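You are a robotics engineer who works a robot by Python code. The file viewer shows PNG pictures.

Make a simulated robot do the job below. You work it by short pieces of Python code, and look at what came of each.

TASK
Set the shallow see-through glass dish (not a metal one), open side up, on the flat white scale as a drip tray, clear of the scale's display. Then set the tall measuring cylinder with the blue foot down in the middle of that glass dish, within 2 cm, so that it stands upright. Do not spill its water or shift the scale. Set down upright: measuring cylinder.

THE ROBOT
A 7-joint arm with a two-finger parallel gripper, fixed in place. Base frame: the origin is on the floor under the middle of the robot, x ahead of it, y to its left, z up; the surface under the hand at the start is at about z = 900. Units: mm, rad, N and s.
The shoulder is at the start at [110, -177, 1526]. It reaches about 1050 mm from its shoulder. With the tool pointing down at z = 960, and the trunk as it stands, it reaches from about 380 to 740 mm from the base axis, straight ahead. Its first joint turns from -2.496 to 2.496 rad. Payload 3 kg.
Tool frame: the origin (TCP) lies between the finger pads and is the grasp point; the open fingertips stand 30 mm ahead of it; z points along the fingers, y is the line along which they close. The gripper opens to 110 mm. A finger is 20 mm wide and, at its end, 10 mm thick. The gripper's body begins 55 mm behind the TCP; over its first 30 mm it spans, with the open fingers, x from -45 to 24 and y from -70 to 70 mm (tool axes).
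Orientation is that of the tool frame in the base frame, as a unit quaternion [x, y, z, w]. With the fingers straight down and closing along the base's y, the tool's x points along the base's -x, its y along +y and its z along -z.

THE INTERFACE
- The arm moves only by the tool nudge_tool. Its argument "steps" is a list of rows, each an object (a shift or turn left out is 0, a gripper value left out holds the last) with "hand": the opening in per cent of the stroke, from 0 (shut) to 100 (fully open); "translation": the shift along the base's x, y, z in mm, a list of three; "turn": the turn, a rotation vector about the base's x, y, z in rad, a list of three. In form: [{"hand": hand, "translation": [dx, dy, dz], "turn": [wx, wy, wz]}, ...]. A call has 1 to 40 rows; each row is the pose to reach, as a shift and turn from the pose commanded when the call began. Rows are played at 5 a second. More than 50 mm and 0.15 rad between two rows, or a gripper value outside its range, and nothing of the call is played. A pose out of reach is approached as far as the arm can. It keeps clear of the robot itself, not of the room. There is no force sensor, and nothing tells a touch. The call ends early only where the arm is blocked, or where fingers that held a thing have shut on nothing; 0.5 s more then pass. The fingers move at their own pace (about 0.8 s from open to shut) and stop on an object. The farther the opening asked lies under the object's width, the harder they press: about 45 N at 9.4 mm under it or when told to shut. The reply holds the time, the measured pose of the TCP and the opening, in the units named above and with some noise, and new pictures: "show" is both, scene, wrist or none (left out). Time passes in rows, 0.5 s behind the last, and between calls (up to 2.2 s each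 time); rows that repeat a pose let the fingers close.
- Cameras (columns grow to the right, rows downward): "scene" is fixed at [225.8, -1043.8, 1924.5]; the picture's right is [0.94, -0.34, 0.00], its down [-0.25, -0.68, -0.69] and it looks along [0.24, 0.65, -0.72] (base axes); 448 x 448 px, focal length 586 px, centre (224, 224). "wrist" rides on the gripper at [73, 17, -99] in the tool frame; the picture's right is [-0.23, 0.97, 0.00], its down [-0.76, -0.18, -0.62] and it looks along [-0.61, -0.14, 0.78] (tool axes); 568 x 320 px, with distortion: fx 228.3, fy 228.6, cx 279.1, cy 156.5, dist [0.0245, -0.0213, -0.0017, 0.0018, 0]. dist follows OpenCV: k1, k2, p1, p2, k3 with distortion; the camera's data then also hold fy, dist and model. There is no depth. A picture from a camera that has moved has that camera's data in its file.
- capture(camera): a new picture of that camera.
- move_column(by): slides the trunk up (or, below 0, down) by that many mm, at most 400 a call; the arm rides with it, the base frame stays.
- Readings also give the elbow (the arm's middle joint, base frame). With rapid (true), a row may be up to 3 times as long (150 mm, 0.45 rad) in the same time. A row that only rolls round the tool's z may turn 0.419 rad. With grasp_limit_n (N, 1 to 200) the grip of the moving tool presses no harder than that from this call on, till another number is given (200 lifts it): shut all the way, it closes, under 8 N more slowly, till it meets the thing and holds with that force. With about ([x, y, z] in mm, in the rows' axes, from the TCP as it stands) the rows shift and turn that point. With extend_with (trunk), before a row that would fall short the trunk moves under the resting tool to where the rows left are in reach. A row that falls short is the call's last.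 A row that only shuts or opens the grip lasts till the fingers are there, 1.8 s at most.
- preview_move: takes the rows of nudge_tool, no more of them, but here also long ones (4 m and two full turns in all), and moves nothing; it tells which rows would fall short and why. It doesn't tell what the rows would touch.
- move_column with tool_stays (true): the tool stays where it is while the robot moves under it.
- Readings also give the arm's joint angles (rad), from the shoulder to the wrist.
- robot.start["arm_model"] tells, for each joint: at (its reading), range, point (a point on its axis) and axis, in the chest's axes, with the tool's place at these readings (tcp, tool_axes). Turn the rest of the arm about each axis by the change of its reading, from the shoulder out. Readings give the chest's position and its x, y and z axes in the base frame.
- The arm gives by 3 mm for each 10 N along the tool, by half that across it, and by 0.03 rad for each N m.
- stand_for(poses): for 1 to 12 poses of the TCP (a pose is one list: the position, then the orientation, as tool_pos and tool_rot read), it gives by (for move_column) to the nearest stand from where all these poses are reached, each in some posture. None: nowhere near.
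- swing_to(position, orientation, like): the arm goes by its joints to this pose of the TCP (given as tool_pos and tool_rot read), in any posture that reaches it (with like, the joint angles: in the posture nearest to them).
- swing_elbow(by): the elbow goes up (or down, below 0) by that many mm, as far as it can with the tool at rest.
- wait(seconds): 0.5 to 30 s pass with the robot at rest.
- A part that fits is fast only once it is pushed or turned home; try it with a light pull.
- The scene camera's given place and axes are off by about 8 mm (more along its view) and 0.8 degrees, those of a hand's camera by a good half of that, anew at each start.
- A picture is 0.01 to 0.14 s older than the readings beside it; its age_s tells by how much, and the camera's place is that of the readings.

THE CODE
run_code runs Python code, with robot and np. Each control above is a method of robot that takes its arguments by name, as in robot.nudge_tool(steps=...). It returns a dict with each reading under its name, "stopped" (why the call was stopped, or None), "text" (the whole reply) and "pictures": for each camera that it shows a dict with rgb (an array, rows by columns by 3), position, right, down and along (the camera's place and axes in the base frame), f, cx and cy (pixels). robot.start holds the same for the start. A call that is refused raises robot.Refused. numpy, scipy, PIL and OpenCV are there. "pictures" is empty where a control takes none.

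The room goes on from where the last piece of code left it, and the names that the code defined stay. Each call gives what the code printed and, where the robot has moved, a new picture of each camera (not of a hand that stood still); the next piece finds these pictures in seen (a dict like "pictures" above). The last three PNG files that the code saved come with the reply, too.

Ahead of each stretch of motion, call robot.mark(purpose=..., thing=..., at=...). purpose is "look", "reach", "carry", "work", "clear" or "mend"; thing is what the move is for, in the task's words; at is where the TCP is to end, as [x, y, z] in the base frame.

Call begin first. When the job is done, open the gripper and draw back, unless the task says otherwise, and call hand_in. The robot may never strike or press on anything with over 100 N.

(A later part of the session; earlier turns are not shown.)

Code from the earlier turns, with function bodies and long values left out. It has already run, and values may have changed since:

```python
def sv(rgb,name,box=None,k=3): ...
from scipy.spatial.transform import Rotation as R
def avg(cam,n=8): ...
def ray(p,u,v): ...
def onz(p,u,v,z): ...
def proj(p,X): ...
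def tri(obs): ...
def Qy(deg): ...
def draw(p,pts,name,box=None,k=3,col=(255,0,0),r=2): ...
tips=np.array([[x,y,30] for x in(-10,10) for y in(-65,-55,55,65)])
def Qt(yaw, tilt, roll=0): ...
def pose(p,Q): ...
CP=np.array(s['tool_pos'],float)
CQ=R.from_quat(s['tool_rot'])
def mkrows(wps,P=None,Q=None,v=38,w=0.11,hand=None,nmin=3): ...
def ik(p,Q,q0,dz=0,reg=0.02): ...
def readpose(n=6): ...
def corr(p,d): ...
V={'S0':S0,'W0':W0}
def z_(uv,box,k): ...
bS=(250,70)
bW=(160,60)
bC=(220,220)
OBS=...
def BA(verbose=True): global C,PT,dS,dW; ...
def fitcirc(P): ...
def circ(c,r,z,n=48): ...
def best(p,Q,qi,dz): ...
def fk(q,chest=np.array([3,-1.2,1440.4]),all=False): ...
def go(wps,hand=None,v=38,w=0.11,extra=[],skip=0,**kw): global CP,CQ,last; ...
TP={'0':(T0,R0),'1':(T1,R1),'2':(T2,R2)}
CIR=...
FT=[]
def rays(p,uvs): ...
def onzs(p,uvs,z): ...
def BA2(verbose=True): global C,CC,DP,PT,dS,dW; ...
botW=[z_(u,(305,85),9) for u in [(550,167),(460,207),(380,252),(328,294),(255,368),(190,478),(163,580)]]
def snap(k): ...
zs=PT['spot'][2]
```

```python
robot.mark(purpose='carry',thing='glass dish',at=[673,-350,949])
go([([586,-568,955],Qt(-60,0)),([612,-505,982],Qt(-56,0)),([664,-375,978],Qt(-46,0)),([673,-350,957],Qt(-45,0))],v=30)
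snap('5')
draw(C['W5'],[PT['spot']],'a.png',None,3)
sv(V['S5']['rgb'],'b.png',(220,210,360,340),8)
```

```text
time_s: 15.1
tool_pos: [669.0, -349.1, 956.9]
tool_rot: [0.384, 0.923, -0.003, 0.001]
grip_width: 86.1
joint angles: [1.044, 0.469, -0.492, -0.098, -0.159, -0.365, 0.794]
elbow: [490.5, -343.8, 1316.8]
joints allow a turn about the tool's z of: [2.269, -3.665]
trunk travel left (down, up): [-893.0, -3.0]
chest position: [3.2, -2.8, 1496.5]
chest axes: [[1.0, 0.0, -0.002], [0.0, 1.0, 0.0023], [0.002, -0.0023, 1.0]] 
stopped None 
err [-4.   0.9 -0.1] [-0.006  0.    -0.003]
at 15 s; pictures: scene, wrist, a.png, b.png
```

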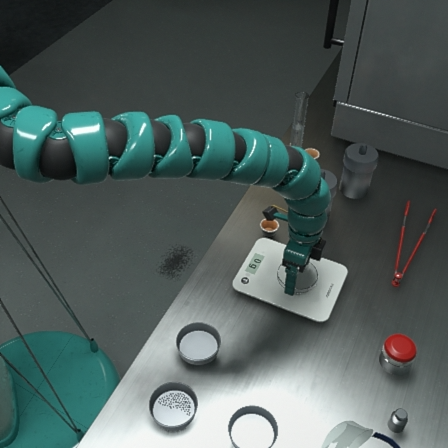

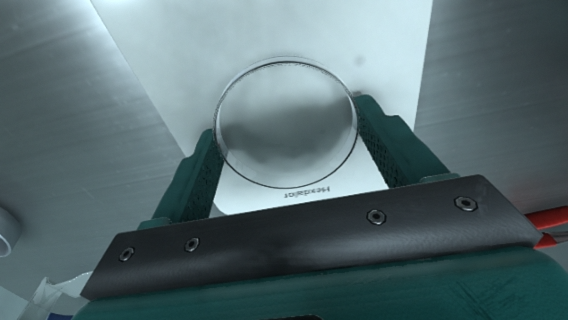

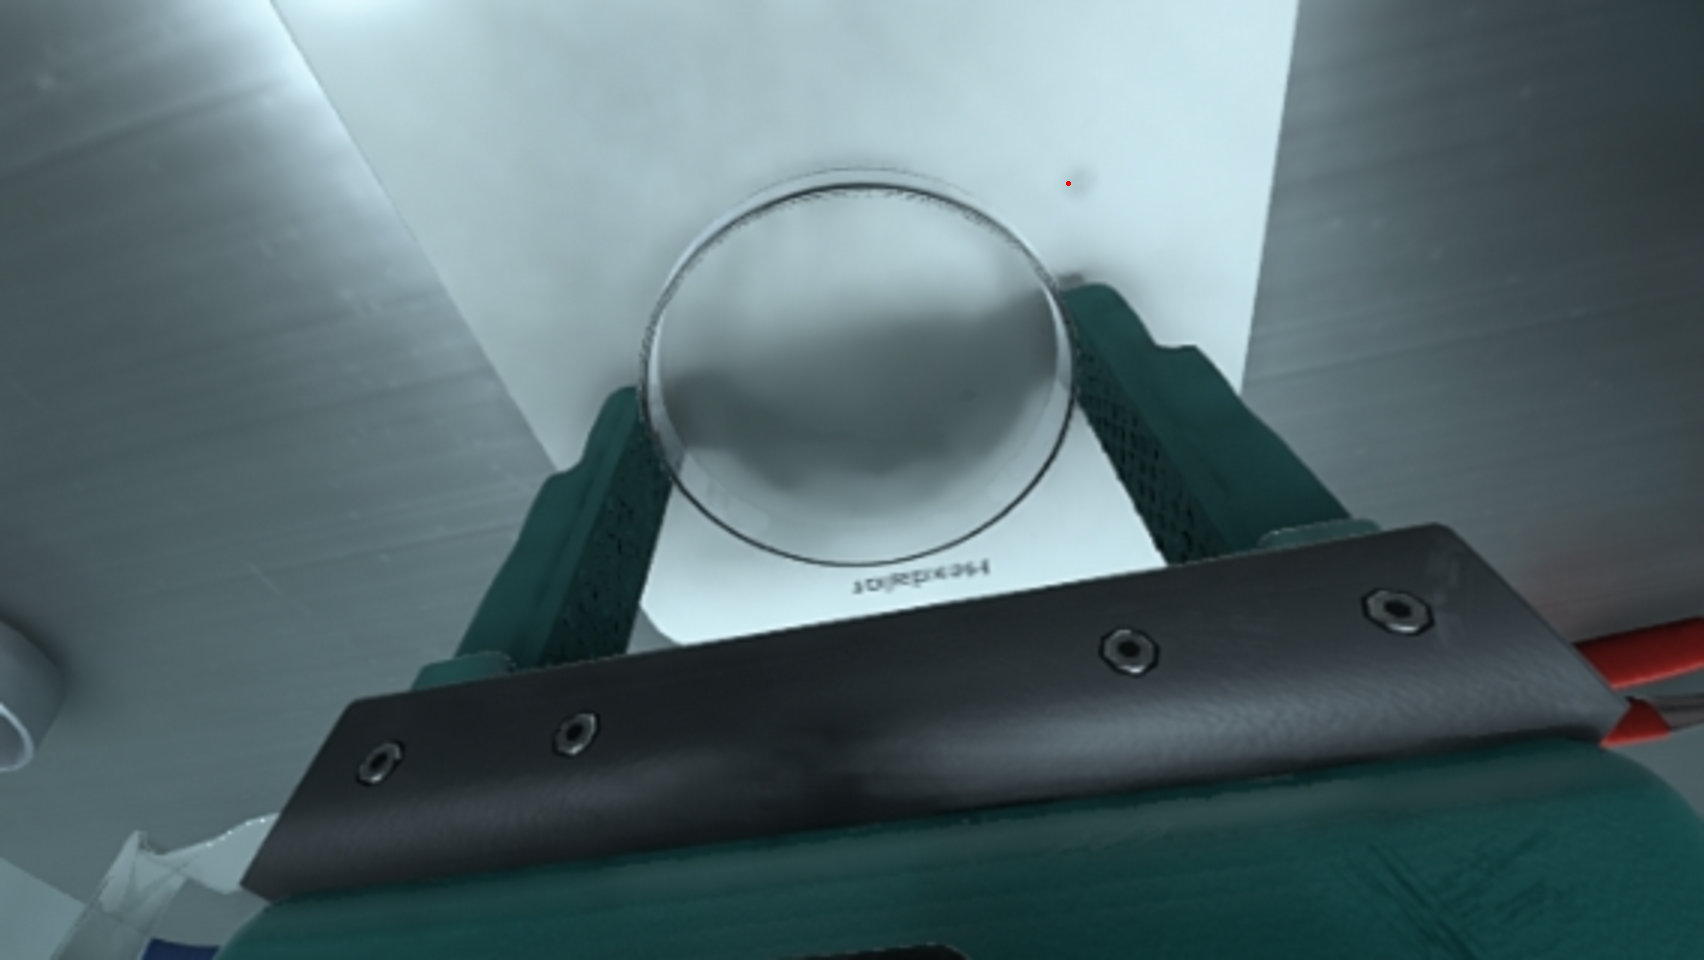

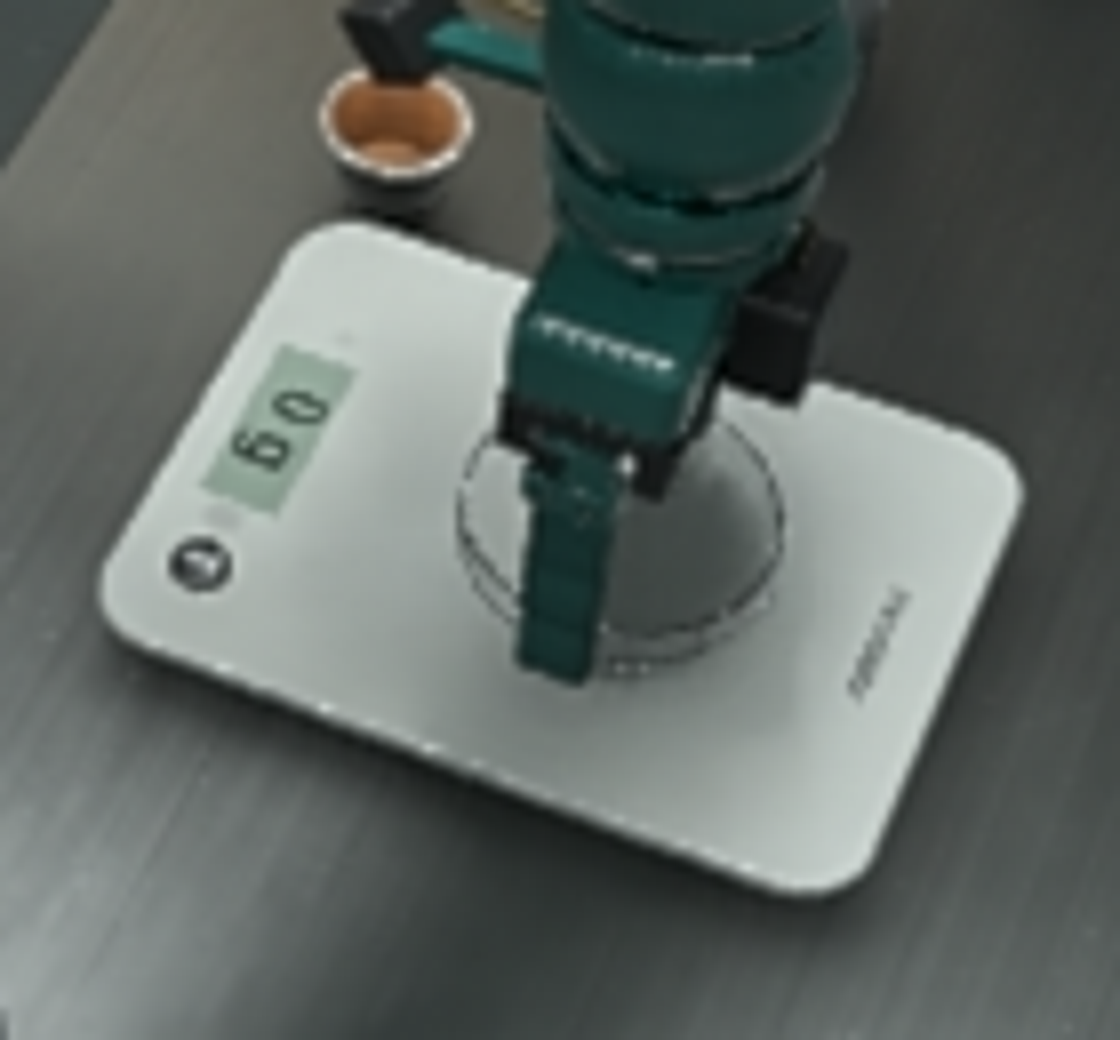

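```python
OBS['spot']['W5']=(1078/3,181/3)
OBS['txt_t']={'W5':(856/3,586/3),'W1':(1175/3,472/3),'S0':z_((854,614),bC,8)}
OBS['txt_H']={'W5':(987/3,567/3),'S0':z_((903,511),bC,8),'W0':(39/3,317/3)}
BA2(False);print(DP[:,:6])
for k in ['4','5']:
    p=V['W'+k];print(k,p['position']-TP[k][1].apply([73.4,16.8,-98.7]),TP[k][0])
for z in [915,917,919,921]:
    o=[]
    for v,L,Rr in [('W5',[(272,0),(400,215),(555,468)],[(1298,0),(1270,200),(1243,390)]),('W1',[(784,0),(880,262),(980,515)],[(1587,0),(1558,200),(1532,350)])]:
        n=np.array([.708,.706,0]);a=onzs(C[v],np.array(L)/3,z)@n;b=onzs(C[v],np.array(Rr)/3,z)@n;o+=[a.mean(),b.mean(),b.mean()-a.mean()]
    print(z,np.round(o,1))
```

```text
[ 9.04   3.083 -4.3    0.002  0.006 -0.016] [-4.637  0.55  -0.735  0.017  0.008  0.007] [ 9.343 29.732 64.27  30.401] 36.24920381532624
dish0 [ 503.9 -531.2   43.4  911.2] [0.8 0.8 0.2 1.4]
dish [ 584.  -569.4   43.6  910.5] [0.8 0.8 0.3 1.4]
m1 [ 417.1 -430.9   44.   923.1] [0.8 0.8 0.3 1.5]
m2 [ 331.8 -544.2   43.7  922.5] [1.  0.9 0.3 1.5]
cup1 [ 674.9 -181.4  923.3] [1.  1.1 1.5] {'S0': [-0.0, 0.0], 'W0': [-0.0, 0.0]}
cup2 [886.2  30.8 923.6] [1.8 1.5 2.4] {'S0': [0.0, -0.0], 'W0': [-0.0, -0.0]}
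water [ 813.9   -8.2 1056.1] [1.3 1.  1.7] {'S0': [-0.4, 0.3], 'W0': [0.1, 0.6]}
spot [ 685.9 -294.5  917.1] [0.9 0.9 1.4] {'S0': [0.1, -0.2], 'W0': [0.4, -0.3], 'W1': [0.4, 0.1], 'W5': [-0.6, -0.0]}
footc [796.3 -36.1 901.7] [1.4 1.2 2.1] {'S0': [-0.0, 0.0], 'W0': [0.0, 0.1]}
footd [781.   -6.  902.9] [1.4 1.2 2.2] {'S0': [0.2, -0.1], 'W0': [-0.0, -0.3]}
lid [ 801.9 -166.5 1019.3] [1.  1.1 1.4] {'S0': [-0.2, 0.1], 'W0': [0.0, 0.3]}
txt_t [ 711.1 -412.6  916.6] [1.  1.  1.5] {'W5': [-0.1, 0.1], 'W1': [0.3, -0.0], 'S0': [-0.1, 0.2]}
txt_H [ 739.6 -385.8  916.7] [1.1 1.1 1.5] {'W5': [0.7, 0.0], 'S0': [-0.1, 0.3], 'W0': [-0.4, -0.4]}
[[-0.481  0.277  1.267 -0.    -0.001  0.001]
 [ 0.184  0.4   -0.549  0.     0.001  0.   ]
 [ 0.77  -0.334 -0.453  0.001  0.001  0.   ]
 [-0.272 -0.451 -0.138  0.001 -0.    -0.   ]
 [-0.    -0.     0.    -0.    -0.     0.   ]
 [-0.297  0.12   0.126 -0.    -0.    -0.001]]
4 [ 584.674 -570.508  929.59 ] [ 585.3 -570.4  929.8]
5 [ 670.079 -348.927  956.287] [ 669.  -349.1  956.9]
915 [146.3 315.5 169.2 145.8 315.8 170. ]
917 [147.7 314.5 166.8 146.  314.2 168.2]
919 [149.  313.4 164.4 146.2 312.6 166.4]
921 [150.4 312.3 162.  146.3 311.  164.6]
at 15 s; pictures: none, as the robot has not moved
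```

```python
go([([674,-351,949],Qt(-45,0))],v=10)
snap('6')
sv(V['W6']['rgb'],'a.png',(170,30,430,210),5)
sv(V['S6']['rgb'],'b.png',(220,210,360,340),8)
```

```text
time_s: 16.8
tool_pos: [672.6, -350.1, 950.3]
tool_rot: [0.384, 0.923, -0.003, 0.001]
grip_width: 86.1
joint angles: [1.018, 0.463, -0.473, -0.093, -0.175, -0.365, 0.785]
elbow: [496.6, -345.4, 1309.8]
joints allow a turn about the tool's z of: [2.269, -3.665]
trunk travel left (down, up): [-888.0, 2.0]
chest position: [3.3, -2.8, 1496.5]
chest axes: [[1.0, 0.0, -0.0021], [0.0, 1.0, 0.0023], [0.0021, -0.0023, 1.0]] 
stopped None 
err [-1.4  0.9  1.3] [-0.006  0.    -0.003]
at 17 s; pictures: scene, wrist, a.png, b.png
```

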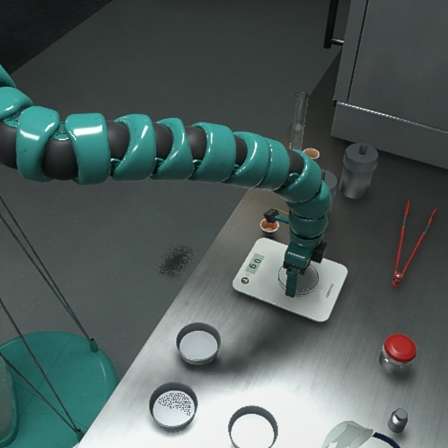

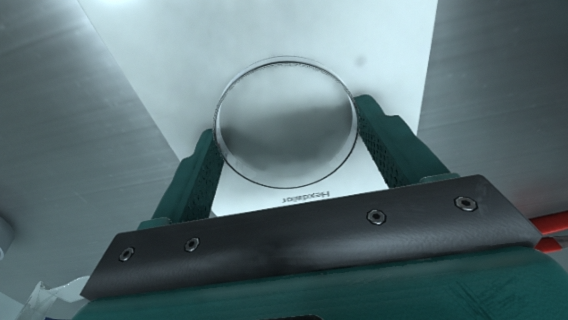

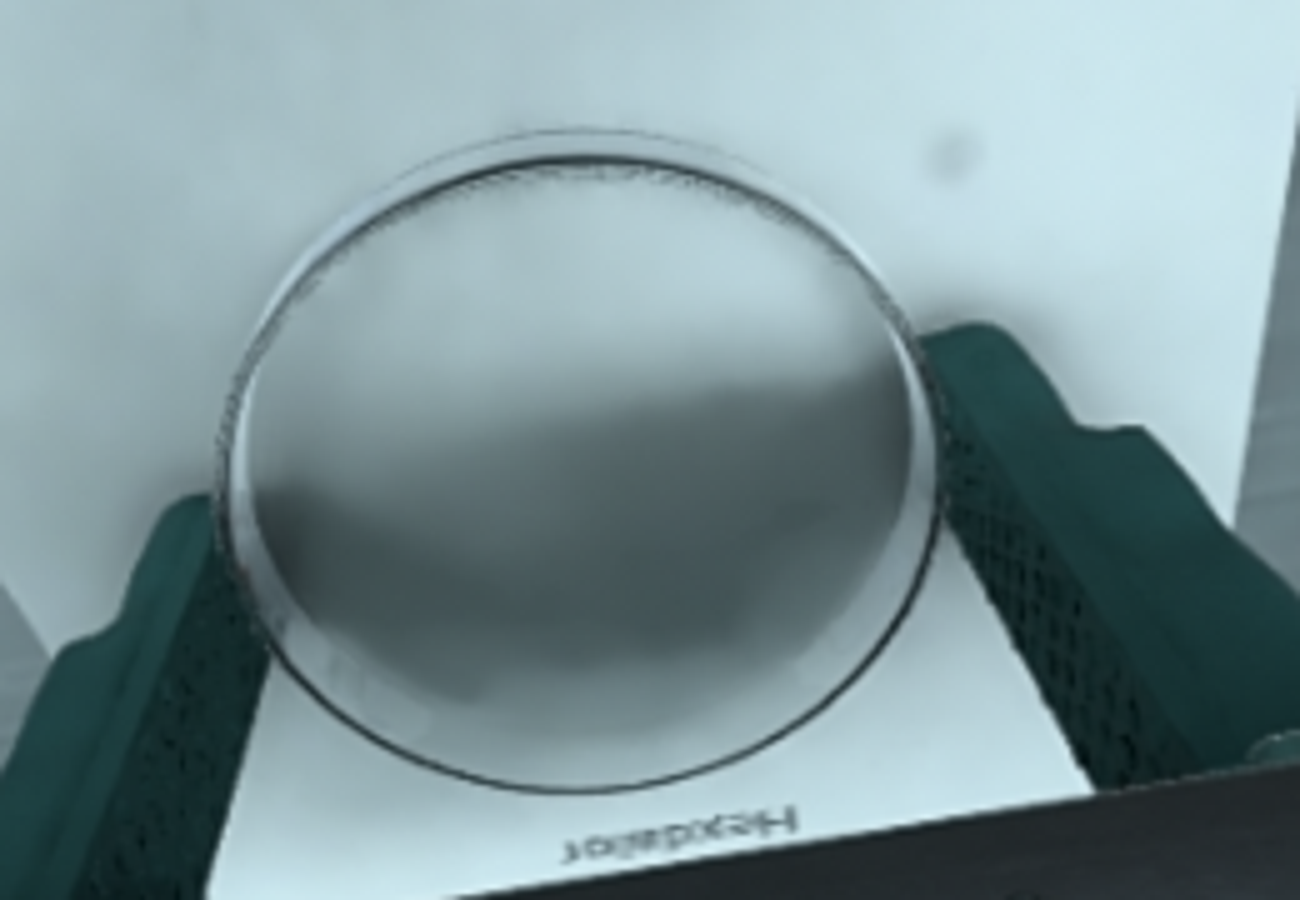

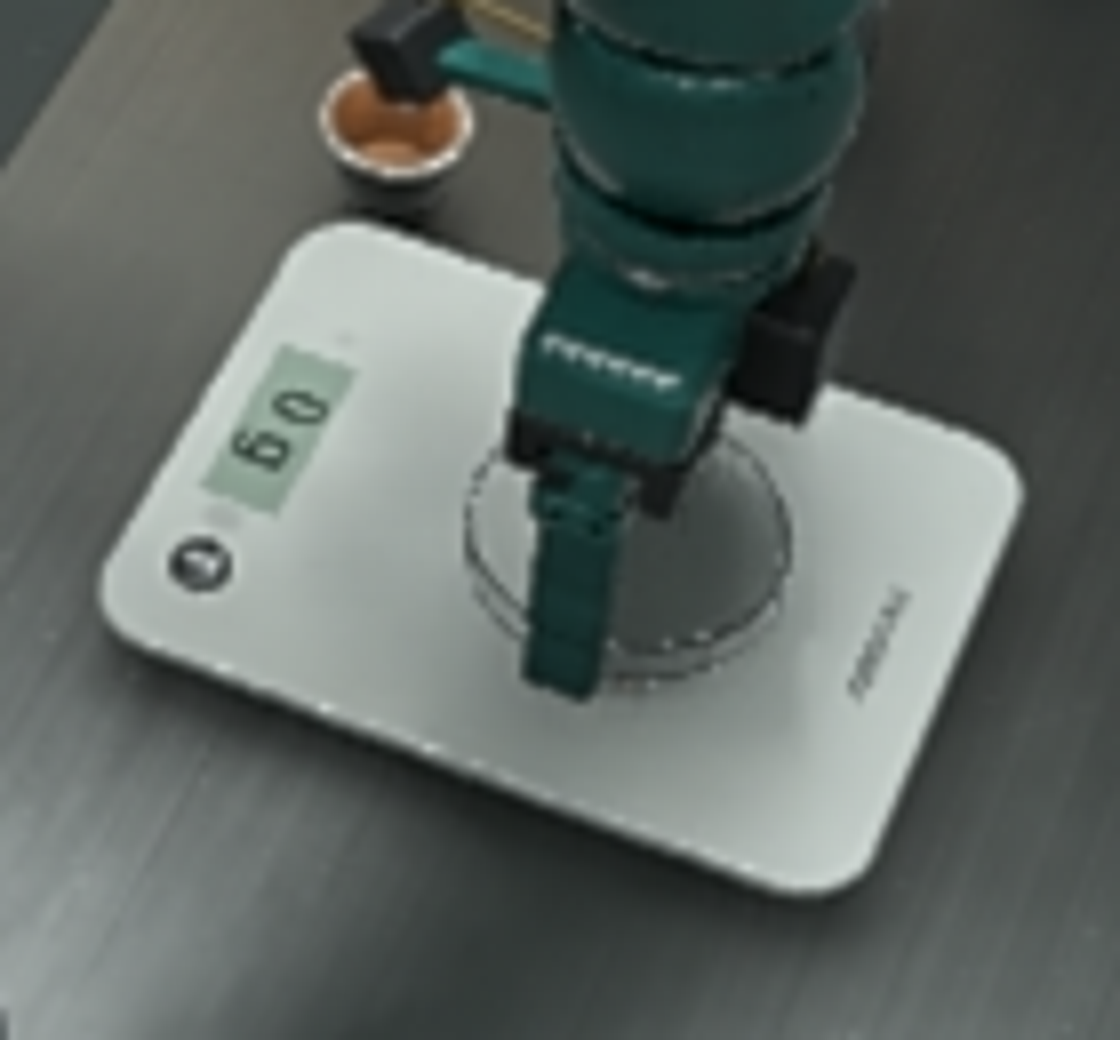

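```python
CY=np.array([814,-8.])
d=ray(C['S0'],*z_((362,177),bS,7));p0=C['S0']['position'];t=((CY-p0[:2])@d[:2])/(d[:2]@d[:2]);print('top',p0+t*d)
hexW=[z_(u,bW,6) for u in [(466,149),(561,64),(683,110),(704,233)]]
print(onzs(C['W0'],hexW,902),fitcirc(onzs(C['W0'],hexW,902)))
qn=np.array(last['joint angles'])
inits=[qn,np.array([.9,.2,-.45,.25,-.7,-.4,.4]),np.array([.2,0,0,.3,0,-.1,0])]
def bb(p,Q,dz):
    o=[]
    for qi in inits:
        q,m,e=best(p,Q,qi,dz)
        o.append(round(float(m),2) if e<1e-3 else None)
    return o,q.round(2)
for tilt in [45,60,75]:
  for dz in [57,-50]:
    print('tilt',tilt,'dz',dz)
    for p,yaw in [([740,-20,1110],10),([808,-9,1085],10),([690,-150,1145],0),([673,-350,1145],-17),([673,-350,1107],-17),([615,-332,1125],-17)]:
        print('   ',p,*bb(p,Qt(yaw,tilt),dz))
```

```text
top [ 812.801   -7.334 1147.375]
[[796.118 -36.002 902.   ]
 [781.489  -6.183 902.   ]
 [799.323  20.32  902.   ]
 [832.129  17.931 902.   ]] (array([813.766,  -8.768]), np.float64(32.42841093692431), np.float64(0.03803037325997191))
tilt 45 dz 57
    [740, -20, 1110] [-0.45, 0.62, 0.62] [-0.05  0.15 -0.32  0.45 -0.52 -0.47 -0.23]
    [808, -9, 1085] [0.01, 0.81, 0.81] [-0.02  0.22 -0.22  0.34 -0.35 -0.41 -0.05]
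    [690, -150, 1145] [-1.09, 0.39, 0.39] [ 0.04  0.11 -0.43  0.55 -0.73 -0.52 -0.49]
    [673, -350, 1145] [-1.22, 0.42, 0.42] [ 0.17  0.11  0.42  0.54  0.66 -0.53  0.51]
    [673, -350, 1107] [-0.99, 0.49, 0.49] [ 0.15  0.09  0.38  0.52  0.56 -0.5   0.47]
    [615, -332, 1125] [-1.13, 0.17, 0.17] [ 0.28  0.07  0.54  0.6   0.82 -0.5   0.74]
tilt 45 dz -50
    [740, -20, 1110] [0.4, 0.4, 0.4] [-0.05  0.2  -0.43  0.48 -0.75 -0.55 -0.34]
    [808, -9, 1085] [0.56, 0.56, 0.56] [ 0.06  0.25 -0.35  0.37 -0.53 -0.49 -0.13]
    [690, -150, 1145] [0.26, 0.26, 0.26] [-0.02  0.2  -0.5   0.57 -1.01 -0.59 -0.6 ]
    [673, -350, 1145] [0.25, 0.25, 0.25] [ 0.22  0.2   0.5   0.57  0.96 -0.6   0.62]
    [673, -350, 1107] [0.31, 0.31, 0.31] [ 0.21  0.17  0.47  0.56  0.85 -0.58  0.59]
    [615, -332, 1125] [0.01, 0.01, 0.01] [ 0.38  0.18  0.62  0.64  1.22 -0.55  0.88]
tilt 60 dz 57
    [740, -20, 1110] [-0.87, 0.74, 0.74] [-0.1   0.1  -0.26  0.46 -0.35 -0.36 -0.22]
    [808, -9, 1085] [-0.04, 1.12, 1.12] [-0.2   0.17 -0.07  0.36 -0.17 -0.31  0.05]
    [690, -150, 1145] [-1.37, 0.35, 0.35] [ 0.05  0.05 -0.45  0.56 -0.52 -0.4  -0.59]
    [673, -350, 1145] [None, 0.38, 0.38] [ 0.16  0.05  0.44  0.55  0.45 -0.41  0.62]
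    [673, -350, 1107] [-1.2, 0.48, 0.48] [ 0.13  0.04  0.39  0.53  0.35 -0.38  0.57]
    [615, -332, 1125] [-1.55, 0.15, 0.15] [ 0.27  0.    0.55  0.61  0.49 -0.4   0.85]
tilt 60 dz -50
    [740, -20, 1110] [0.54, 0.54, 0.54] [-0.13  0.15 -0.36  0.51 -0.55 -0.45 -0.35]
    [808, -9, 1085] [-0.59, 0.83, 0.83] [-0.09  0.2  -0.21  0.42 -0.33 -0.4  -0.11]
    [690, -150, 1145] [0.15, 0.15, 0.15] [-0.07  0.14 -0.55  0.61 -0.85 -0.47 -0.71]
    [673, -350, 1145] [0.18, 0.18, 0.18] [ 0.27  0.14  0.54  0.6   0.78 -0.49  0.73]
    [673, -350, 1107] [0.24, 0.24, 0.24] [ 0.24  0.1   0.51  0.59  0.66 -0.46  0.69]
    [615, -332, 1125] [-0.11, -0.11, -0.11] [ 0.3   0.05 -0.    0.67 -0.   -0.6  -0.  ]
tilt 75 dz 57
    [740, -20, 1110] [-0.41, 0.83, 0.83] [-0.1   0.07 -0.22  0.44 -0.2  -0.22 -0.24]
    [808, -9, 1085] [1.23, 1.23, 1.23] [-0.25  0.15 -0.01  0.34 -0.2  -0.16  0.18]
    [690, -150, 1145] [-1.26, 0.44, 0.44] [ 0.1   0.   -0.41  0.54 -0.18 -0.28 -0.7 ]
    [673, -350, 1145] [-1.23, 0.46, 0.47] [ 0.11  0.01  0.4   0.53  0.1  -0.29  0.74]
    [673, -350, 1107] [-0.27, 0.58, 0.58] [ 0.08 -0.    0.34  0.5  -0.01 -0.25  0.71]
    [615, -332, 1125] [-0.94, 0.28, 0.28] [ 0.17 -0.06  0.49  0.58  0.01 -0.3   1.  ]
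tilt 75 dz -50
    [740, -20, 1110] [0.56, 0.56, 0.56] [-0.11  0.1  -0.35  0.51 -0.36 -0.32 -0.41]
    [808, -9, 1085] [0.93, 0.93, 0.93] [-0.13  0.16 -0.16  0.41 -0.24 -0.27 -0.09]
    [690, -150, 1145] [0.15, 0.15, 0.15] [-0.05  0.07 -0.55  0.61 -0.5  -0.36 -0.82]
    [673, -350, 1145] [0.18, 0.18, 0.18] [ 0.25  0.07  0.54  0.6   0.43 -0.38  0.83]
    [673, -350, 1107] [-1.52, 0.27, 0.27] [ 0.2   0.04  0.49  0.58  0.31 -0.35  0.8 ]
    [615, -332, 1125] [-1.31, -0.04, -0.04] [ 0.3  -0.    0.    0.66  0.   -0.43  0.  ]
at 17 s; pictures: none, as the robot has not moved
```

```python
G=[([735,-25,1085],Qt(10,70)),([807,-10,1078],Qt(10,70))]
cands={
'A':[([674,-351,985],Qt(-45,0)),([700,-260,1030],Qt(-25,30)),([705,-120,1070],Qt(-5,58))],
'B':[([674,-351,980],Qt(-45,0)),([700,-280,1005],Qt(-25,35)),([700,-130,1050],Qt(-5,62))],
'C':[([674,-351,985],Qt(-45,0)),([730,-310,1050],Qt(-25,25)),([760,-200,1120],Qt(-8,50)),([735,-80,1110],Qt(3,65))],
}
for k,wps in cands.items():
    r2=mkrows(wps+G)
    print(k,len(r2),robot.preview_move(steps=r2)['text'])
def sim(rows,q,dz=57,P=None,Q=None):
    P=CP if P is None else P;Q=CQ if Q is None else Q;out=[]
    for r in rows:
        q,e=ik(P+r['translation'],R.from_rotvec(r['turn'])*Q,q,dz,reg=1.0);out.append(np.r_[P+r['translation'],q,e])
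    return np.array(out)
np.set_printoptions(linewidth=150)
print(sim(mkrows(cands['A']+G),qn).round(2))
print(sim(mkrows(cands['B']+G),qn).round(2))
```

```text
A 20 every row is in reach
B 20 every row is in reach
C 20 every row is in reach
[[ 674.   -351.    960.07    1.01    0.46   -0.46   -0.08   -0.17   -0.38    0.77    0.  ]
 [ 674.01 -350.98  985.91    1.07    0.48   -0.51   -0.08   -0.13   -0.39    0.78    0.  ]
 [ 679.05 -338.49 1004.93    1.14    0.52   -0.6    -0.11   -0.09   -0.35    0.82    0.  ]
 [ 684.27 -324.32 1011.51    1.05    0.59   -0.63   -0.18    0.1    -0.26    0.82    0.01]
 [ 689.17 -309.6  1016.03    0.9     0.65   -0.63   -0.26    0.28   -0.18    0.74    2.04]
 [ 693.65 -294.18 1019.97    0.84    0.65   -0.63   -0.27    0.17   -0.14    0.84   13.52]
 [ 697.48 -277.71 1024.26    0.78    0.65   -0.63   -0.29   -0.02   -0.11    1.02   24.08]
 [ 700.05 -259.35 1030.25    0.72    0.65   -0.63   -0.3    -0.29   -0.09    1.27   35.54]
 [ 701.2  -238.27 1037.89    0.68    0.65   -0.63   -0.3    -0.53   -0.08    1.5    50.5 ]
 [ 701.89 -215.18 1045.45    0.63    0.63   -0.63   -0.3    -0.96   -0.09    1.9    64.99]
 [ 702.41 -190.42 1052.81    0.59    0.62   -0.63   -0.3    -1.31   -0.12    2.23   77.38]
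 [ 703.04 -164.23 1059.85    0.54    0.6    -0.63   -0.3    -1.57   -0.16    2.45   86.88]
 [ 704.06 -136.9  1066.39    0.51    0.58   -0.63   -0.3    -1.77   -0.2     2.59   92.9 ]
 [ 706.02 -109.11 1072.14    0.5     0.56   -0.63   -0.3    -1.97   -0.25    2.7    95.07]
 [ 710.56  -82.12 1077.04    0.52    0.54   -0.63   -0.3    -2.18   -0.28    2.79   92.45]
 [ 718.16  -54.32 1081.57    0.54    0.52   -0.63   -0.3    -2.37   -0.31    2.85   84.27]
 [ 735.73  -24.49 1085.      0.52    0.53   -0.63   -0.3    -2.46   -0.31    2.9    65.61]
 [ 770.55  -13.21 1082.47    0.48    0.56   -0.63   -0.3    -2.41   -0.28    2.93   34.83]
 [ 796.04  -10.3  1079.51    0.48    0.57   -0.63   -0.3    -2.41   -0.27    2.95   12.23]
 [ 807.    -10.   1078.      0.48    0.57   -0.63   -0.3    -2.41   -0.26    2.96    2.47]]
[[ 674.   -351.    960.22    1.01    0.46   -0.46   -0.08   -0.17   -0.38    0.77    0.  ]
 [ 674.75 -349.91  985.09    1.08    0.48   -0.52   -0.09   -0.13   -0.38    0.79    0.  ]
 [ 680.19 -341.18  992.06    1.12    0.51   -0.58   -0.12   -0.12   -0.33    0.84    0.  ]
 [ 685.27 -331.86  994.68    1.1     0.55   -0.63   -0.17   -0.08   -0.26    0.89    0.  ]
 [ 689.96 -321.93  996.41    0.95    0.62   -0.63   -0.25    0.07   -0.16    0.89    0.01]
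 [ 694.14 -311.21  998.03    0.84    0.64   -0.63   -0.3     0.06   -0.09    0.96    1.51]
 [ 697.58 -299.39 1000.04    0.81    0.63   -0.63   -0.3    -0.34   -0.08    1.31   14.2 ]
 [ 699.77 -285.76 1003.23    0.79    0.62   -0.63   -0.3    -0.81   -0.08    1.73   27.55]
 [ 700.   -268.23 1008.78    0.76    0.61   -0.63   -0.3    -1.24   -0.09    2.11   42.75]
 [ 700.   -245.52 1015.62    0.73    0.59   -0.63   -0.3    -1.56   -0.12    2.39   57.2 ]
 [ 700.   -218.94 1023.4     0.7     0.57   -0.63   -0.3    -1.77   -0.17    2.56   69.49]
 [ 700.   -189.3  1032.06    0.66    0.55   -0.63   -0.3    -1.92   -0.22    2.66   78.83]
 [ 700.   -157.12 1041.63    0.63    0.53   -0.63   -0.3    -2.05   -0.27    2.72   84.96]
 [ 700.22 -123.15 1052.24    0.61    0.51   -0.63   -0.3    -2.18   -0.31    2.75   88.38]
 [ 705.47  -89.08 1064.37    0.59    0.5    -0.63   -0.3    -2.31   -0.33    2.79   87.87]
 [ 715.74  -55.3  1076.55    0.57    0.51   -0.63   -0.3    -2.43   -0.33    2.85   81.97]
 [ 734.96  -25.03 1085.      0.52    0.53   -0.63   -0.3    -2.46   -0.31    2.9    66.3 ]
 [ 770.2   -13.34 1083.27    0.48    0.56   -0.63   -0.3    -2.41   -0.28    2.93   35.58]
 [ 795.97  -10.31 1080.01    0.48    0.57   -0.63   -0.3    -2.41   -0.27    2.95   12.55]
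 [ 807.    -10.   1078.      0.48    0.57   -0.63   -0.3    -2.41   -0.26    2.96    2.47]]
at 17 s; pictures: scene, wrist
```

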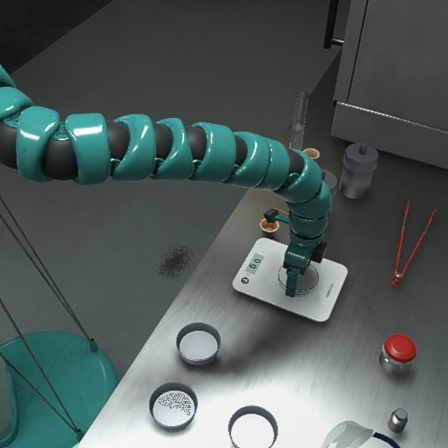

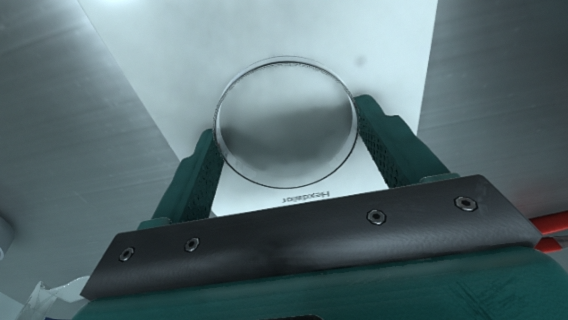

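```python
q4_=np.array([1.136,.429,-.286,-.045,-.168,-.386,.529]);Pp=np.array([585.5,-570.5,928.5])
print(sim(mkrows([([586,-568,955],Qt(-60,0)),([612,-505,982],Qt(-56,0)),([664,-375,978],Qt(-46,0)),([673,-350,957],Qt(-45,0))],P=Pp,Q=Qt(-60,0),v=30),q4_,P=Pp,Q=Qt(-60,0))[-1])
print(sim(mkrows(cands['C']+G),qn).round(2))
for k in 'AB':
    r2=mkrows(cands[k]+G+[([807,-10,1130],Qt(10,70)),([690,-150,1140],Qt(0,70)),([667,-348,1135],Qt(-17,70)),([667,-348,1100],Qt(-17,70))]),
    print(k,len(r2[0]),robot.preview_move(steps=r2[0])['text'])
```

```text
[ 673.    -350.     957.       0.999    0.464   -0.458   -0.092   -0.158   -0.368    0.766    0.   ]
[[ 674.   -351.    960.35    1.01    0.46   -0.46   -0.08   -0.17   -0.38    0.77    0.  ]
 [ 674.04 -350.98  986.83    1.08    0.48   -0.51   -0.08   -0.12   -0.39    0.78    0.  ]
 [ 684.44 -345.49 1011.79    1.13    0.51   -0.58   -0.1    -0.1    -0.37    0.79    0.  ]
 [ 696.17 -338.6  1021.97    1.15    0.53   -0.62   -0.11   -0.1    -0.34    0.8     0.  ]
 [ 707.51 -331.09 1029.68    1.05    0.6    -0.63   -0.18    0.07   -0.25    0.76    0.01]
 [ 718.3  -322.67 1037.32    0.94    0.65   -0.63   -0.23    0.21   -0.18    0.69    0.49]
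 [ 728.07 -312.67 1047.06    0.91    0.65   -0.63   -0.24    0.12   -0.15    0.72   10.89]
 [ 736.48 -298.71 1062.41    0.88    0.65   -0.63   -0.24    0.01   -0.13    0.79   25.17]
 [ 744.75 -279.79 1080.93    0.85    0.65   -0.63   -0.24   -0.14   -0.11    0.91   40.64]
 [ 752.1  -256.94 1099.06    0.8     0.65   -0.63   -0.25   -0.41   -0.09    1.16   55.31]
 [ 757.6  -230.76 1113.46    0.74    0.65   -0.63   -0.26   -1.02   -0.07    1.77   67.27]
 [ 759.99 -201.66 1119.98    0.65    0.65   -0.63   -0.3    -1.92   -0.1     2.7    73.23]
 [ 754.42 -166.98 1118.94    0.59    0.65   -0.63   -0.3    -1.98   -0.11    2.76   79.98]
 [ 744.02 -130.71 1116.2     0.54    0.63   -0.63   -0.3    -2.04   -0.16    2.8    90.4 ]
 [ 735.96  -94.02 1112.04    0.5     0.59   -0.63   -0.3    -2.14   -0.22    2.83   93.35]
 [ 735.    -57.72 1102.38    0.51    0.56   -0.63   -0.3    -2.31   -0.28    2.88   83.48]
 [ 735.08  -24.3  1084.68    0.52    0.53   -0.63   -0.3    -2.46   -0.31    2.9    65.87]
 [ 769.29  -12.35 1079.1     0.48    0.55   -0.63   -0.3    -2.41   -0.29    2.92   33.77]
 [ 795.65  -10.2  1078.1     0.48    0.57   -0.63   -0.3    -2.41   -0.27    2.95   11.77]
 [ 807.    -10.   1078.      0.48    0.57   -0.63   -0.3    -2.41   -0.26    2.96    2.47]]
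A 32 every row is in reach
B 33 every row is in reach
at 17 s; pictures: scene, wrist
```

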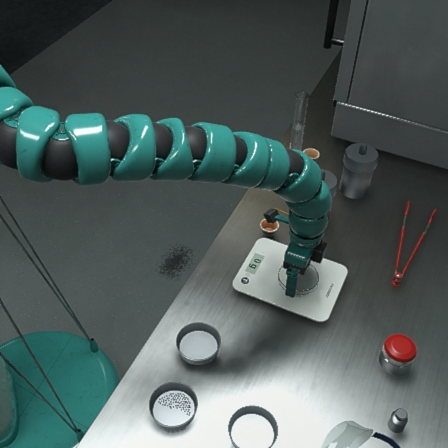

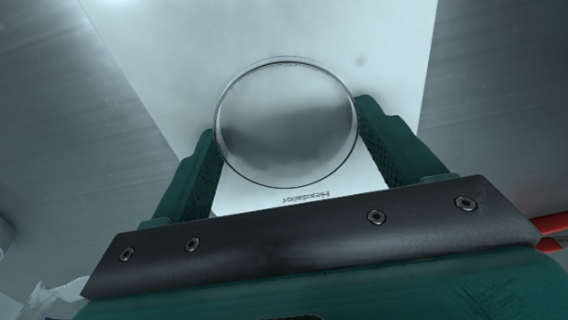

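```python
robot.mark(purpose='clear',thing='glass dish',at=[674,-351,985])
rows=[{'translation':[0,0,-1.5]},{'translation':[0,0,-1.5],'hand':97},{'translation':[0,0,5]},{'translation':[0,0,18]},{'translation':[0,0,30]},{'translation':[0,0,36]}]
last=robot.nudge_tool(steps=rows);CP=CP+[0,0,36];print(last['text'],last['stopped'])
snap('7')
draw(C['W7'],circ((673,-350.5),43.5,930),'a.png',(170,10,430,190),6)
sv(V['S7']['rgb'],'b.png',(220,210,360,340),8)
```

```text
time_s: 18.5
tool_pos: [672.5, -350.7, 986.5]
tool_rot: [0.384, 0.923, -0.003, 0.001]
grip_width: 105.9
joint angles: [1.098, 0.492, -0.534, -0.096, -0.099, -0.38, 0.798]
elbow: [485.9, -348.0, 1343.9]
joints allow a turn about the tool's z of: [2.443, -3.665]
trunk travel left (down, up): [-888.0, 2.0]
chest position: [3.0, -2.8, 1496.5]
chest axes: [[1.0, 0.0001, -0.0019], [-0.0001, 1.0, 0.0022], [0.0019, -0.0022, 1.0]] None
at 19 s; pictures: scene, wrist, a.png, b.png
```

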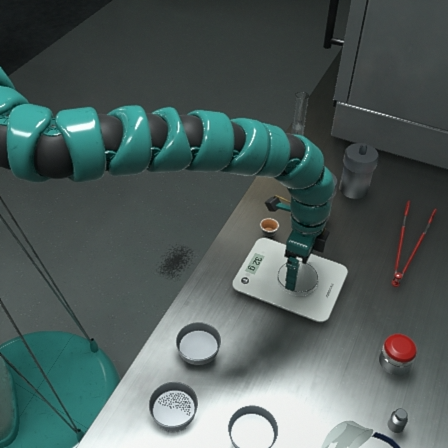

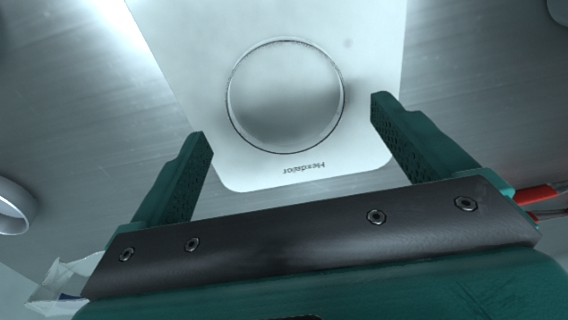

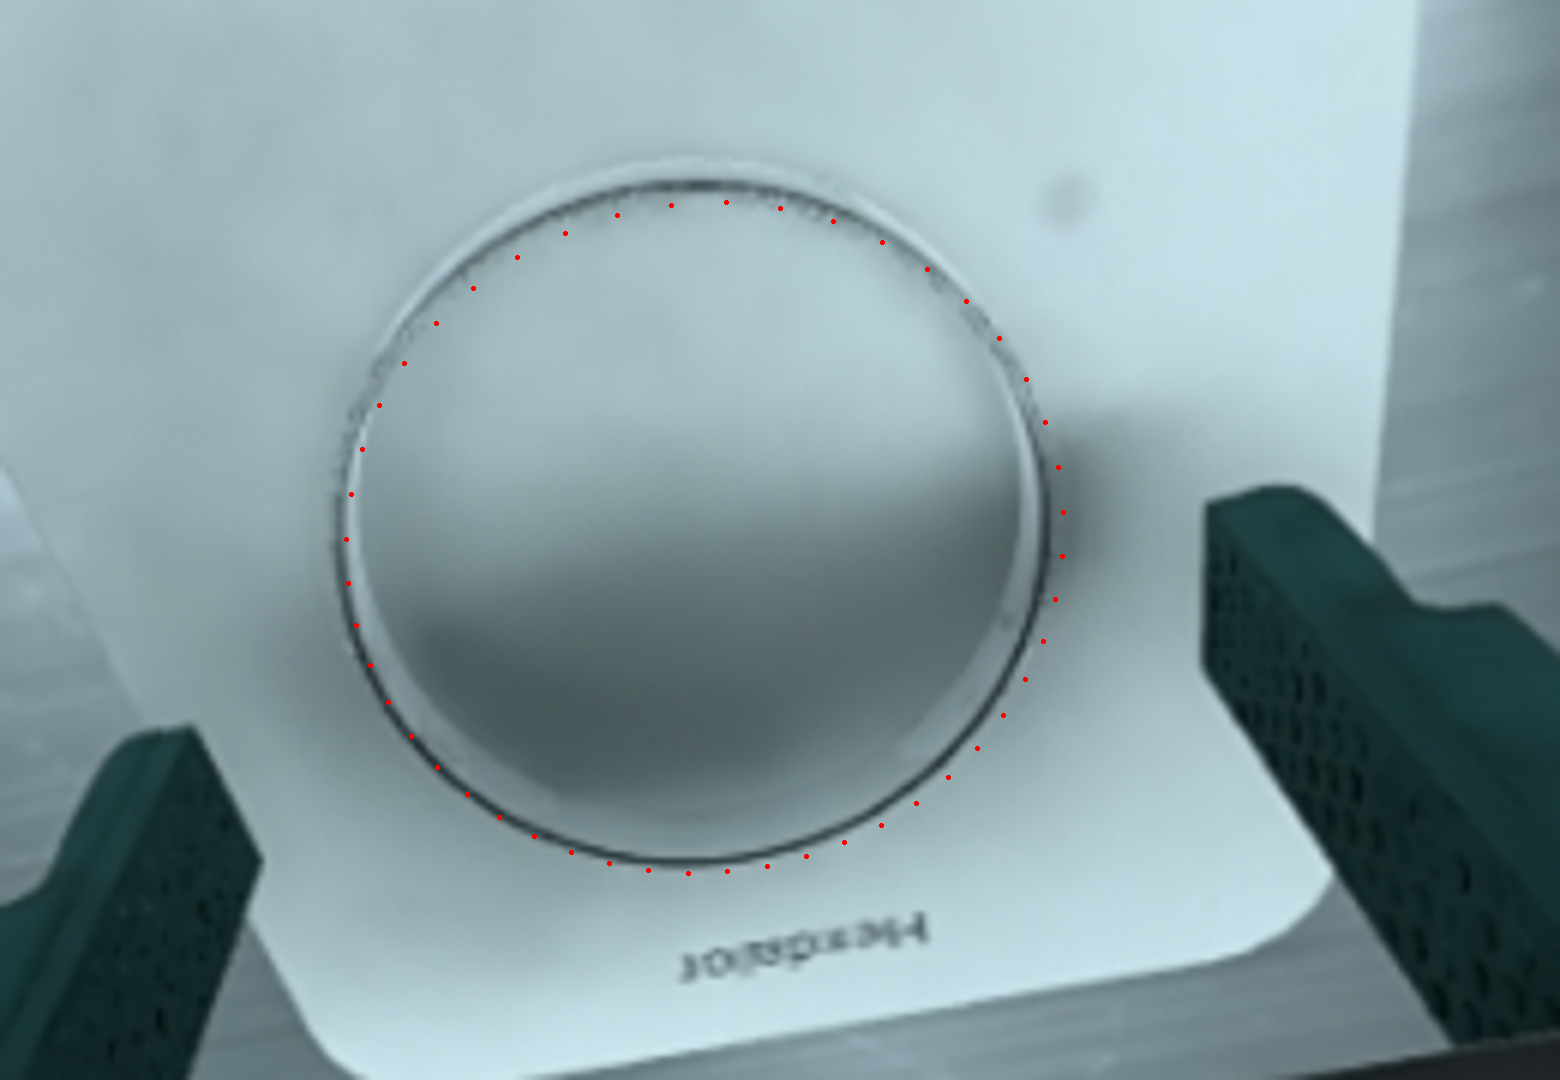

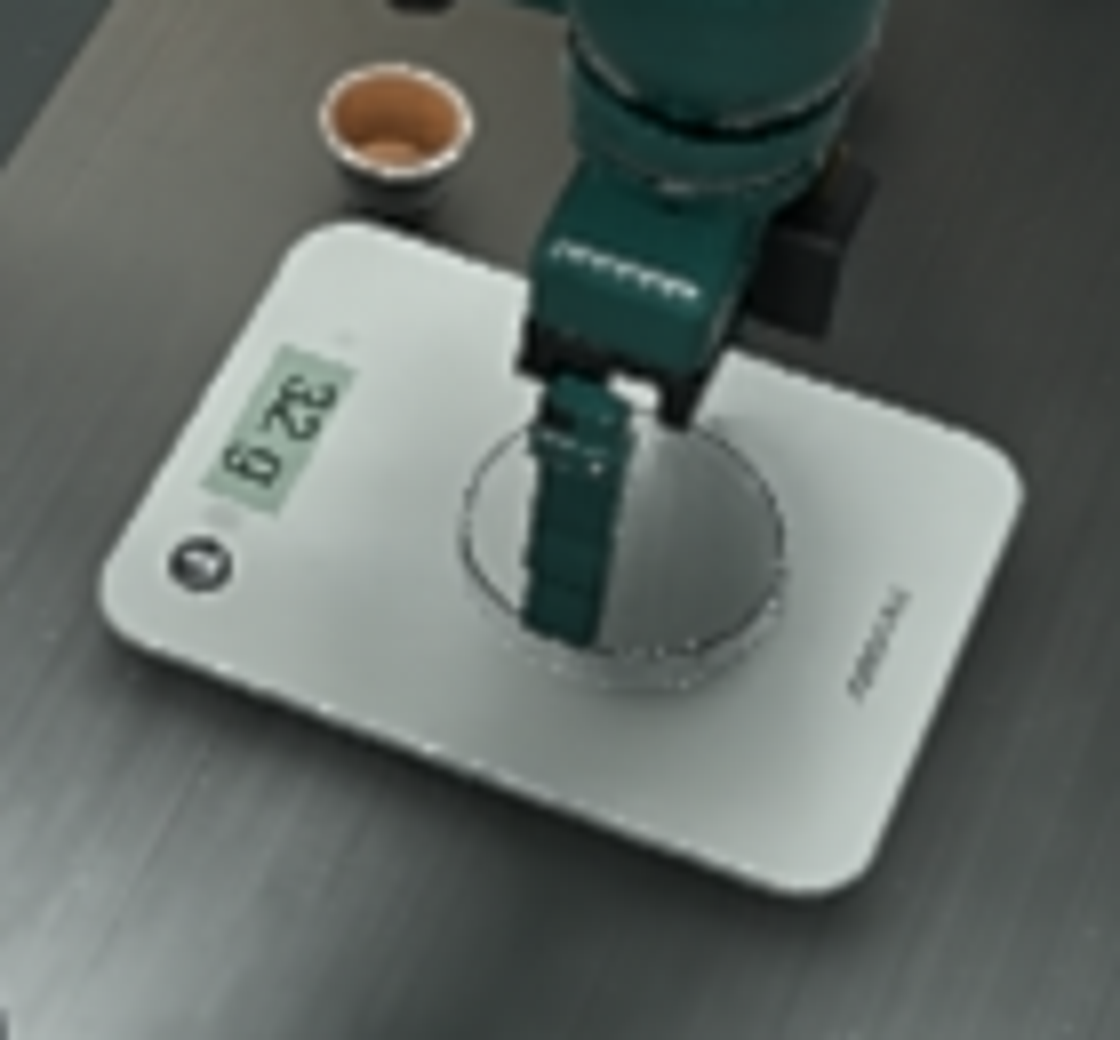

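```python
b7=(170,10)
CIR['dishS']={'W7':[z_(u,b7,6) for u in [(700,185),(580,203),(480,258),(400,342),(355,430),(341,520),(355,630),(410,738),(500,817),(600,855),(700,862),(820,833),(930,764),(1010,660),(1045,540),(1032,420),(985,322),(910,247),(810,200)]],
 'S7':[z_(u,(220,210),8) for u in [(515,436),(478,475),(464,530),(478,585),(515,626),(620,658),(700,647),(755,615),(783,555),(775,500),(735,447),(700,425)]]}
OBS['spot']['W7']=z_((1068,199),b7,6);OBS['txt_t']['W7']=z_((686,968),b7,6);OBS['txt_H']['W7']=z_((926,929),b7,6)
BA2(False)
wps=[([677,-275,1030],Qt(-28,27)),([683,-130,1075],Qt(-6,57)),([735,-22,1092],Qt(10,70))]
r2=mkrows(wps+[([807,-10,1078],Qt(10,70)),([807,-10,1130],Qt(10,70)),([690,-150,1140],Qt(0,70)),([667,-348,1135],Qt(-17,70)),([667,-348,1100],Qt(-17,70))])
pv=robot.preview_move(steps=r2)['text'];print(pv)
hp=np.array([[x,y,z] for x in(-10,10) for y in(-68,68) for z in(30,0,-30)]+[[x,y,-55] for x in(-45,24) for y in(-70,0,70)]+[[95,17,-90]])
for r in mkrows(wps):
    P=CP+r['translation']+(R.from_rotvec(r['turn'])*CQ).apply(hp)
    dj=np.maximum(np.linalg.norm(P[:,:2]-[802,-166.5],axis=1)-42,P[:,2]-1045).min();dc=np.maximum(np.linalg.norm(P[:,:2]-CY,axis=1)-16,P[:,2]-1150).min()
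    print((CP+r['translation']).round(),round(dj),round(dc),round(P[:,2].min()))
assert 'every row' in pv
robot.mark(purpose='reach',thing='measuring cylinder',at=[807,-10,1078])
go(wps,hand=lambda u:97-27*u,w=0.10)
snap('8')
sv(V['W8']['rgb'],'a.png',None,3)
sv(V['S8']['rgb'],'b.png',(190,40,390,240),6)
```

```text
[11.097  2.563 -4.347  0.002  0.004 -0.015] [-4.825  0.79  -0.936  0.019  0.009  0.007] [ 9.342 29.734 64.27  30.471] 44.65430169237742
dish0 [ 503.8 -531.2   43.4  911.2] [0.8 0.8 0.2 1.4]
dish [ 583.9 -569.3   43.6  910.5] [0.8 0.8 0.3 1.4]
m1 [ 416.9 -430.8   44.   923.3] [0.8 0.8 0.3 1.5]
m2 [ 331.7 -544.1   43.6  922.6] [1.  0.9 0.3 1.5]
dishS [ 671.  -349.8   43.5  928.9] [0.8 0.8 0.3 1.3]
cup1 [ 674.7 -181.4  923.2] [1.  1.1 1.5] {'S0': [-0.0, 0.0], 'W0': [-0.0, 0.0]}
cup2 [886.1  30.9 923. ] [1.8 1.4 2.4] {'S0': [0.0, -0.0], 'W0': [-0.0, -0.1]}
water [ 813.9   -8.3 1055.8] [1.3 1.  1.7] {'S0': [-0.4, 0.3], 'W0': [0.1, 0.6]}
spot [ 685.8 -294.2  917. ] [0.8 0.9 1.4] {'S0': [0.1, -0.3], 'W0': [0.5, -0.3], 'W1': [0.4, 0.0], 'W5': [-0.5, -0.1], 'W7': [-0.2, 0.3]}
footc [796.1 -36.1 901.3] [1.4 1.2 2.1] {'S0': [-0.0, 0.0], 'W0': [0.0, 0.0]}
footd [780.8  -5.9 902.6] [1.4 1.2 2.2] {'S0': [0.2, -0.1], 'W0': [-0.0, -0.3]}
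lid [ 801.9 -166.6 1019. ] [1.  1.1 1.4] {'S0': [-0.2, 0.1], 'W0': [0.0, 0.3]}
txt_t [ 711.  -412.6  916.6] [0.9 1.  1.4] {'W5': [-0.1, 0.2], 'W1': [0.2, 0.1], 'S0': [-0.1, 0.2], 'W7': [0.2, -0.2]}
txt_H [ 739.6 -385.9  916.4] [1.  1.  1.4] {'W5': [0.5, 0.0], 'S0': [-0.0, 0.3], 'W0': [-0.5, -0.3], 'W7': [0.1, -0.1]}
every row is in reach
[ 674. -348.  988.] 108 277 957
[ 674. -340.  994.] 103 269 963
[ 675. -328. 1002.] 95 256 971
[ 675. -313. 1011.] 81 244 979
[ 676. -298. 1019.] 67 232 987
[ 677. -280. 1028.] 56 220 996
[ 677. -261. 1036.] 44 202 1005
[ 678. -241. 1044.] 35 183 1013
[ 679. -219. 1051.] 34 162 1022
[ 680. -195. 1059.] 41 140 1030
[ 681. -169. 1066.] 55 120 1039
[ 682. -143. 1072.] 68 101 1046
[ 686. -115. 1078.] 49 86 1043
[ 698.  -84. 1083.] 34 70 1039
[ 716.  -53. 1088.] 32 61 1036
[ 729.  -31. 1091.] 39 64 1034
[ 735.  -22. 1092.] 45 68 1034
Traceback (most recent call last):
  File "code31", line 17, in <module>
    go(wps,hand=lambda u:97-27*u,w=0.10)
    ~~^^^^^^^^^^^^^^^^^^^^^^^^^^^^^^^^^^
  File "code16", line 7, in go
    if 'every row' not in pv: raise RuntimeError('NOT RUN '+pv)
                              ^^^^^^^^^^^^^^^^^^^^^^^^^^^^^^^^^
RuntimeError: NOT RUN would fall short: row 4, 5, 6, 7, 8, 9, 10, 11, 12, 13, 14, 15, 16, 17, 18 (row 4: joint 2, 3 at its end (1 is at the shoulder); short by 7.0 mm and 0.052 rad; another posture of the arm reaches the last pose; with extend_with the robot looks for a place from which the rows are in reach)
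at 19 s; pictures: scene, wrist
```

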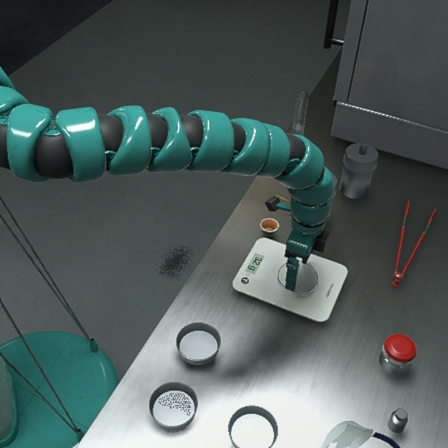

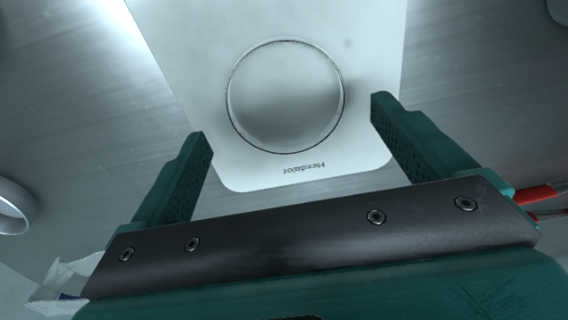

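```python
E=([735,-22,1092],Qt(10,70))
cands={
'0':wps,
'1':[([695,-300,1012],Qt(-30,24)),([680,-135,1072],Qt(-6,57)),E],
'2':[([715,-325,1015],Qt(-33,20)),([682,-200,1062],Qt(-13,48)),([685,-115,1080],Qt(-3,60)),E],
'3':[([690,-290,1005],Qt(-28,12)),([678,-135,1065],Qt(-6,50)),E],
'4':[([725,-335,1010],Qt(-36,10)),([682,-205,1060],Qt(-14,42)),([685,-115,1080],Qt(-3,57)),E],
}
for k,wp in cands.items():
    print(k,[robot.preview_move(steps=mkrows(wp,w=w))['text'][:24] for w in (0.09,0.10,0.11,0.12)])
    print(sim(mkrows(wp),np.array(last['joint angles']))[-1].round(2))
```

```text
0 ['every row is in reach', 'every row is in reach', 'every row is in reach', 'every row is in reach']
[ 735.    -22.   1092.      0.5     0.54   -0.63   -0.3    -2.43   -0.31    2.9    69.71]
1 ['every row is in reach', 'every row is in reach', 'every row is in reach', 'every row is in reach']
[ 735.    -22.   1092.      0.5     0.54   -0.63   -0.3    -2.43   -0.31    2.9    69.71]
2 ['every row is in reach', 'every row is in reach', 'every row is in reach', 'every row is in reach']
[ 735.    -22.   1092.      0.5     0.54   -0.63   -0.3    -2.43   -0.31    2.9    69.71]
3 ['every row is in reach', 'every row is in reach', 'every row is in reach', 'every row is in reach']
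[ 735.    -22.   1092.      0.5     0.54   -0.63   -0.3    -2.43   -0.31    2.9    69.71]
4 ['every row is in reach', 'every row is in reach', 'every row is in reach', 'every row is in reach']
[ 735.    -22.   1092.      0.5     0.54   -0.63   -0.3    -2.43   -0.31    2.9    69.71]
at 19 s; pictures: scene, wrist
```

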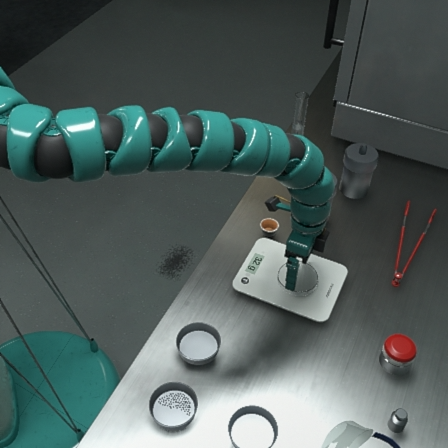

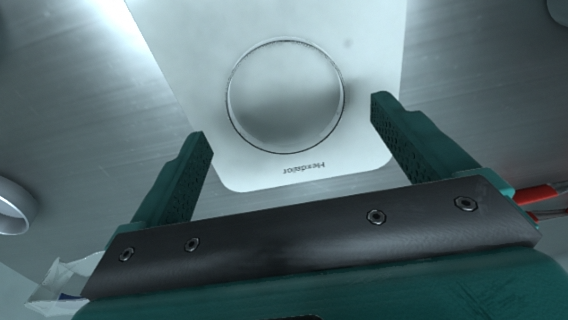

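```python
robot.mark(purpose='reach',thing='measuring cylinder',at=[807,-10,1078])
go(wps,w=0.10)
snap('8')
sv(V['W8']['rgb'],'a.png',None,3)
sv(V['S8']['rgb'],'b.png',(190,40,390,240),6)
```

```text
time_s: 24.7
tool_pos: [734.1, -21.4, 1092.5]
tool_rot: [-0.07, 0.817, 0.051, 0.571]
grip_width: 105.9
joint angles: [0.051, 0.051, -0.391, 0.433, -0.295, -0.234, -0.524]
elbow: [304.3, -33.3, 1134.4]
joints allow a turn about the tool's z of: [4.014, -4.189]
trunk travel left (down, up): [-888.0, 2.0]
chest position: [2.6, -1.4, 1496.0]
chest axes: [[1.0, 0.0, -0.0013], [0.0, 1.0, 0.0008], [0.0013, -0.0008, 1.0]] 
stopped None 
err [-0.9  0.6  0.5] [ 0.003  0.002 -0.001]
at 25 s; pictures: scene, wrist, a.png, b.png
```

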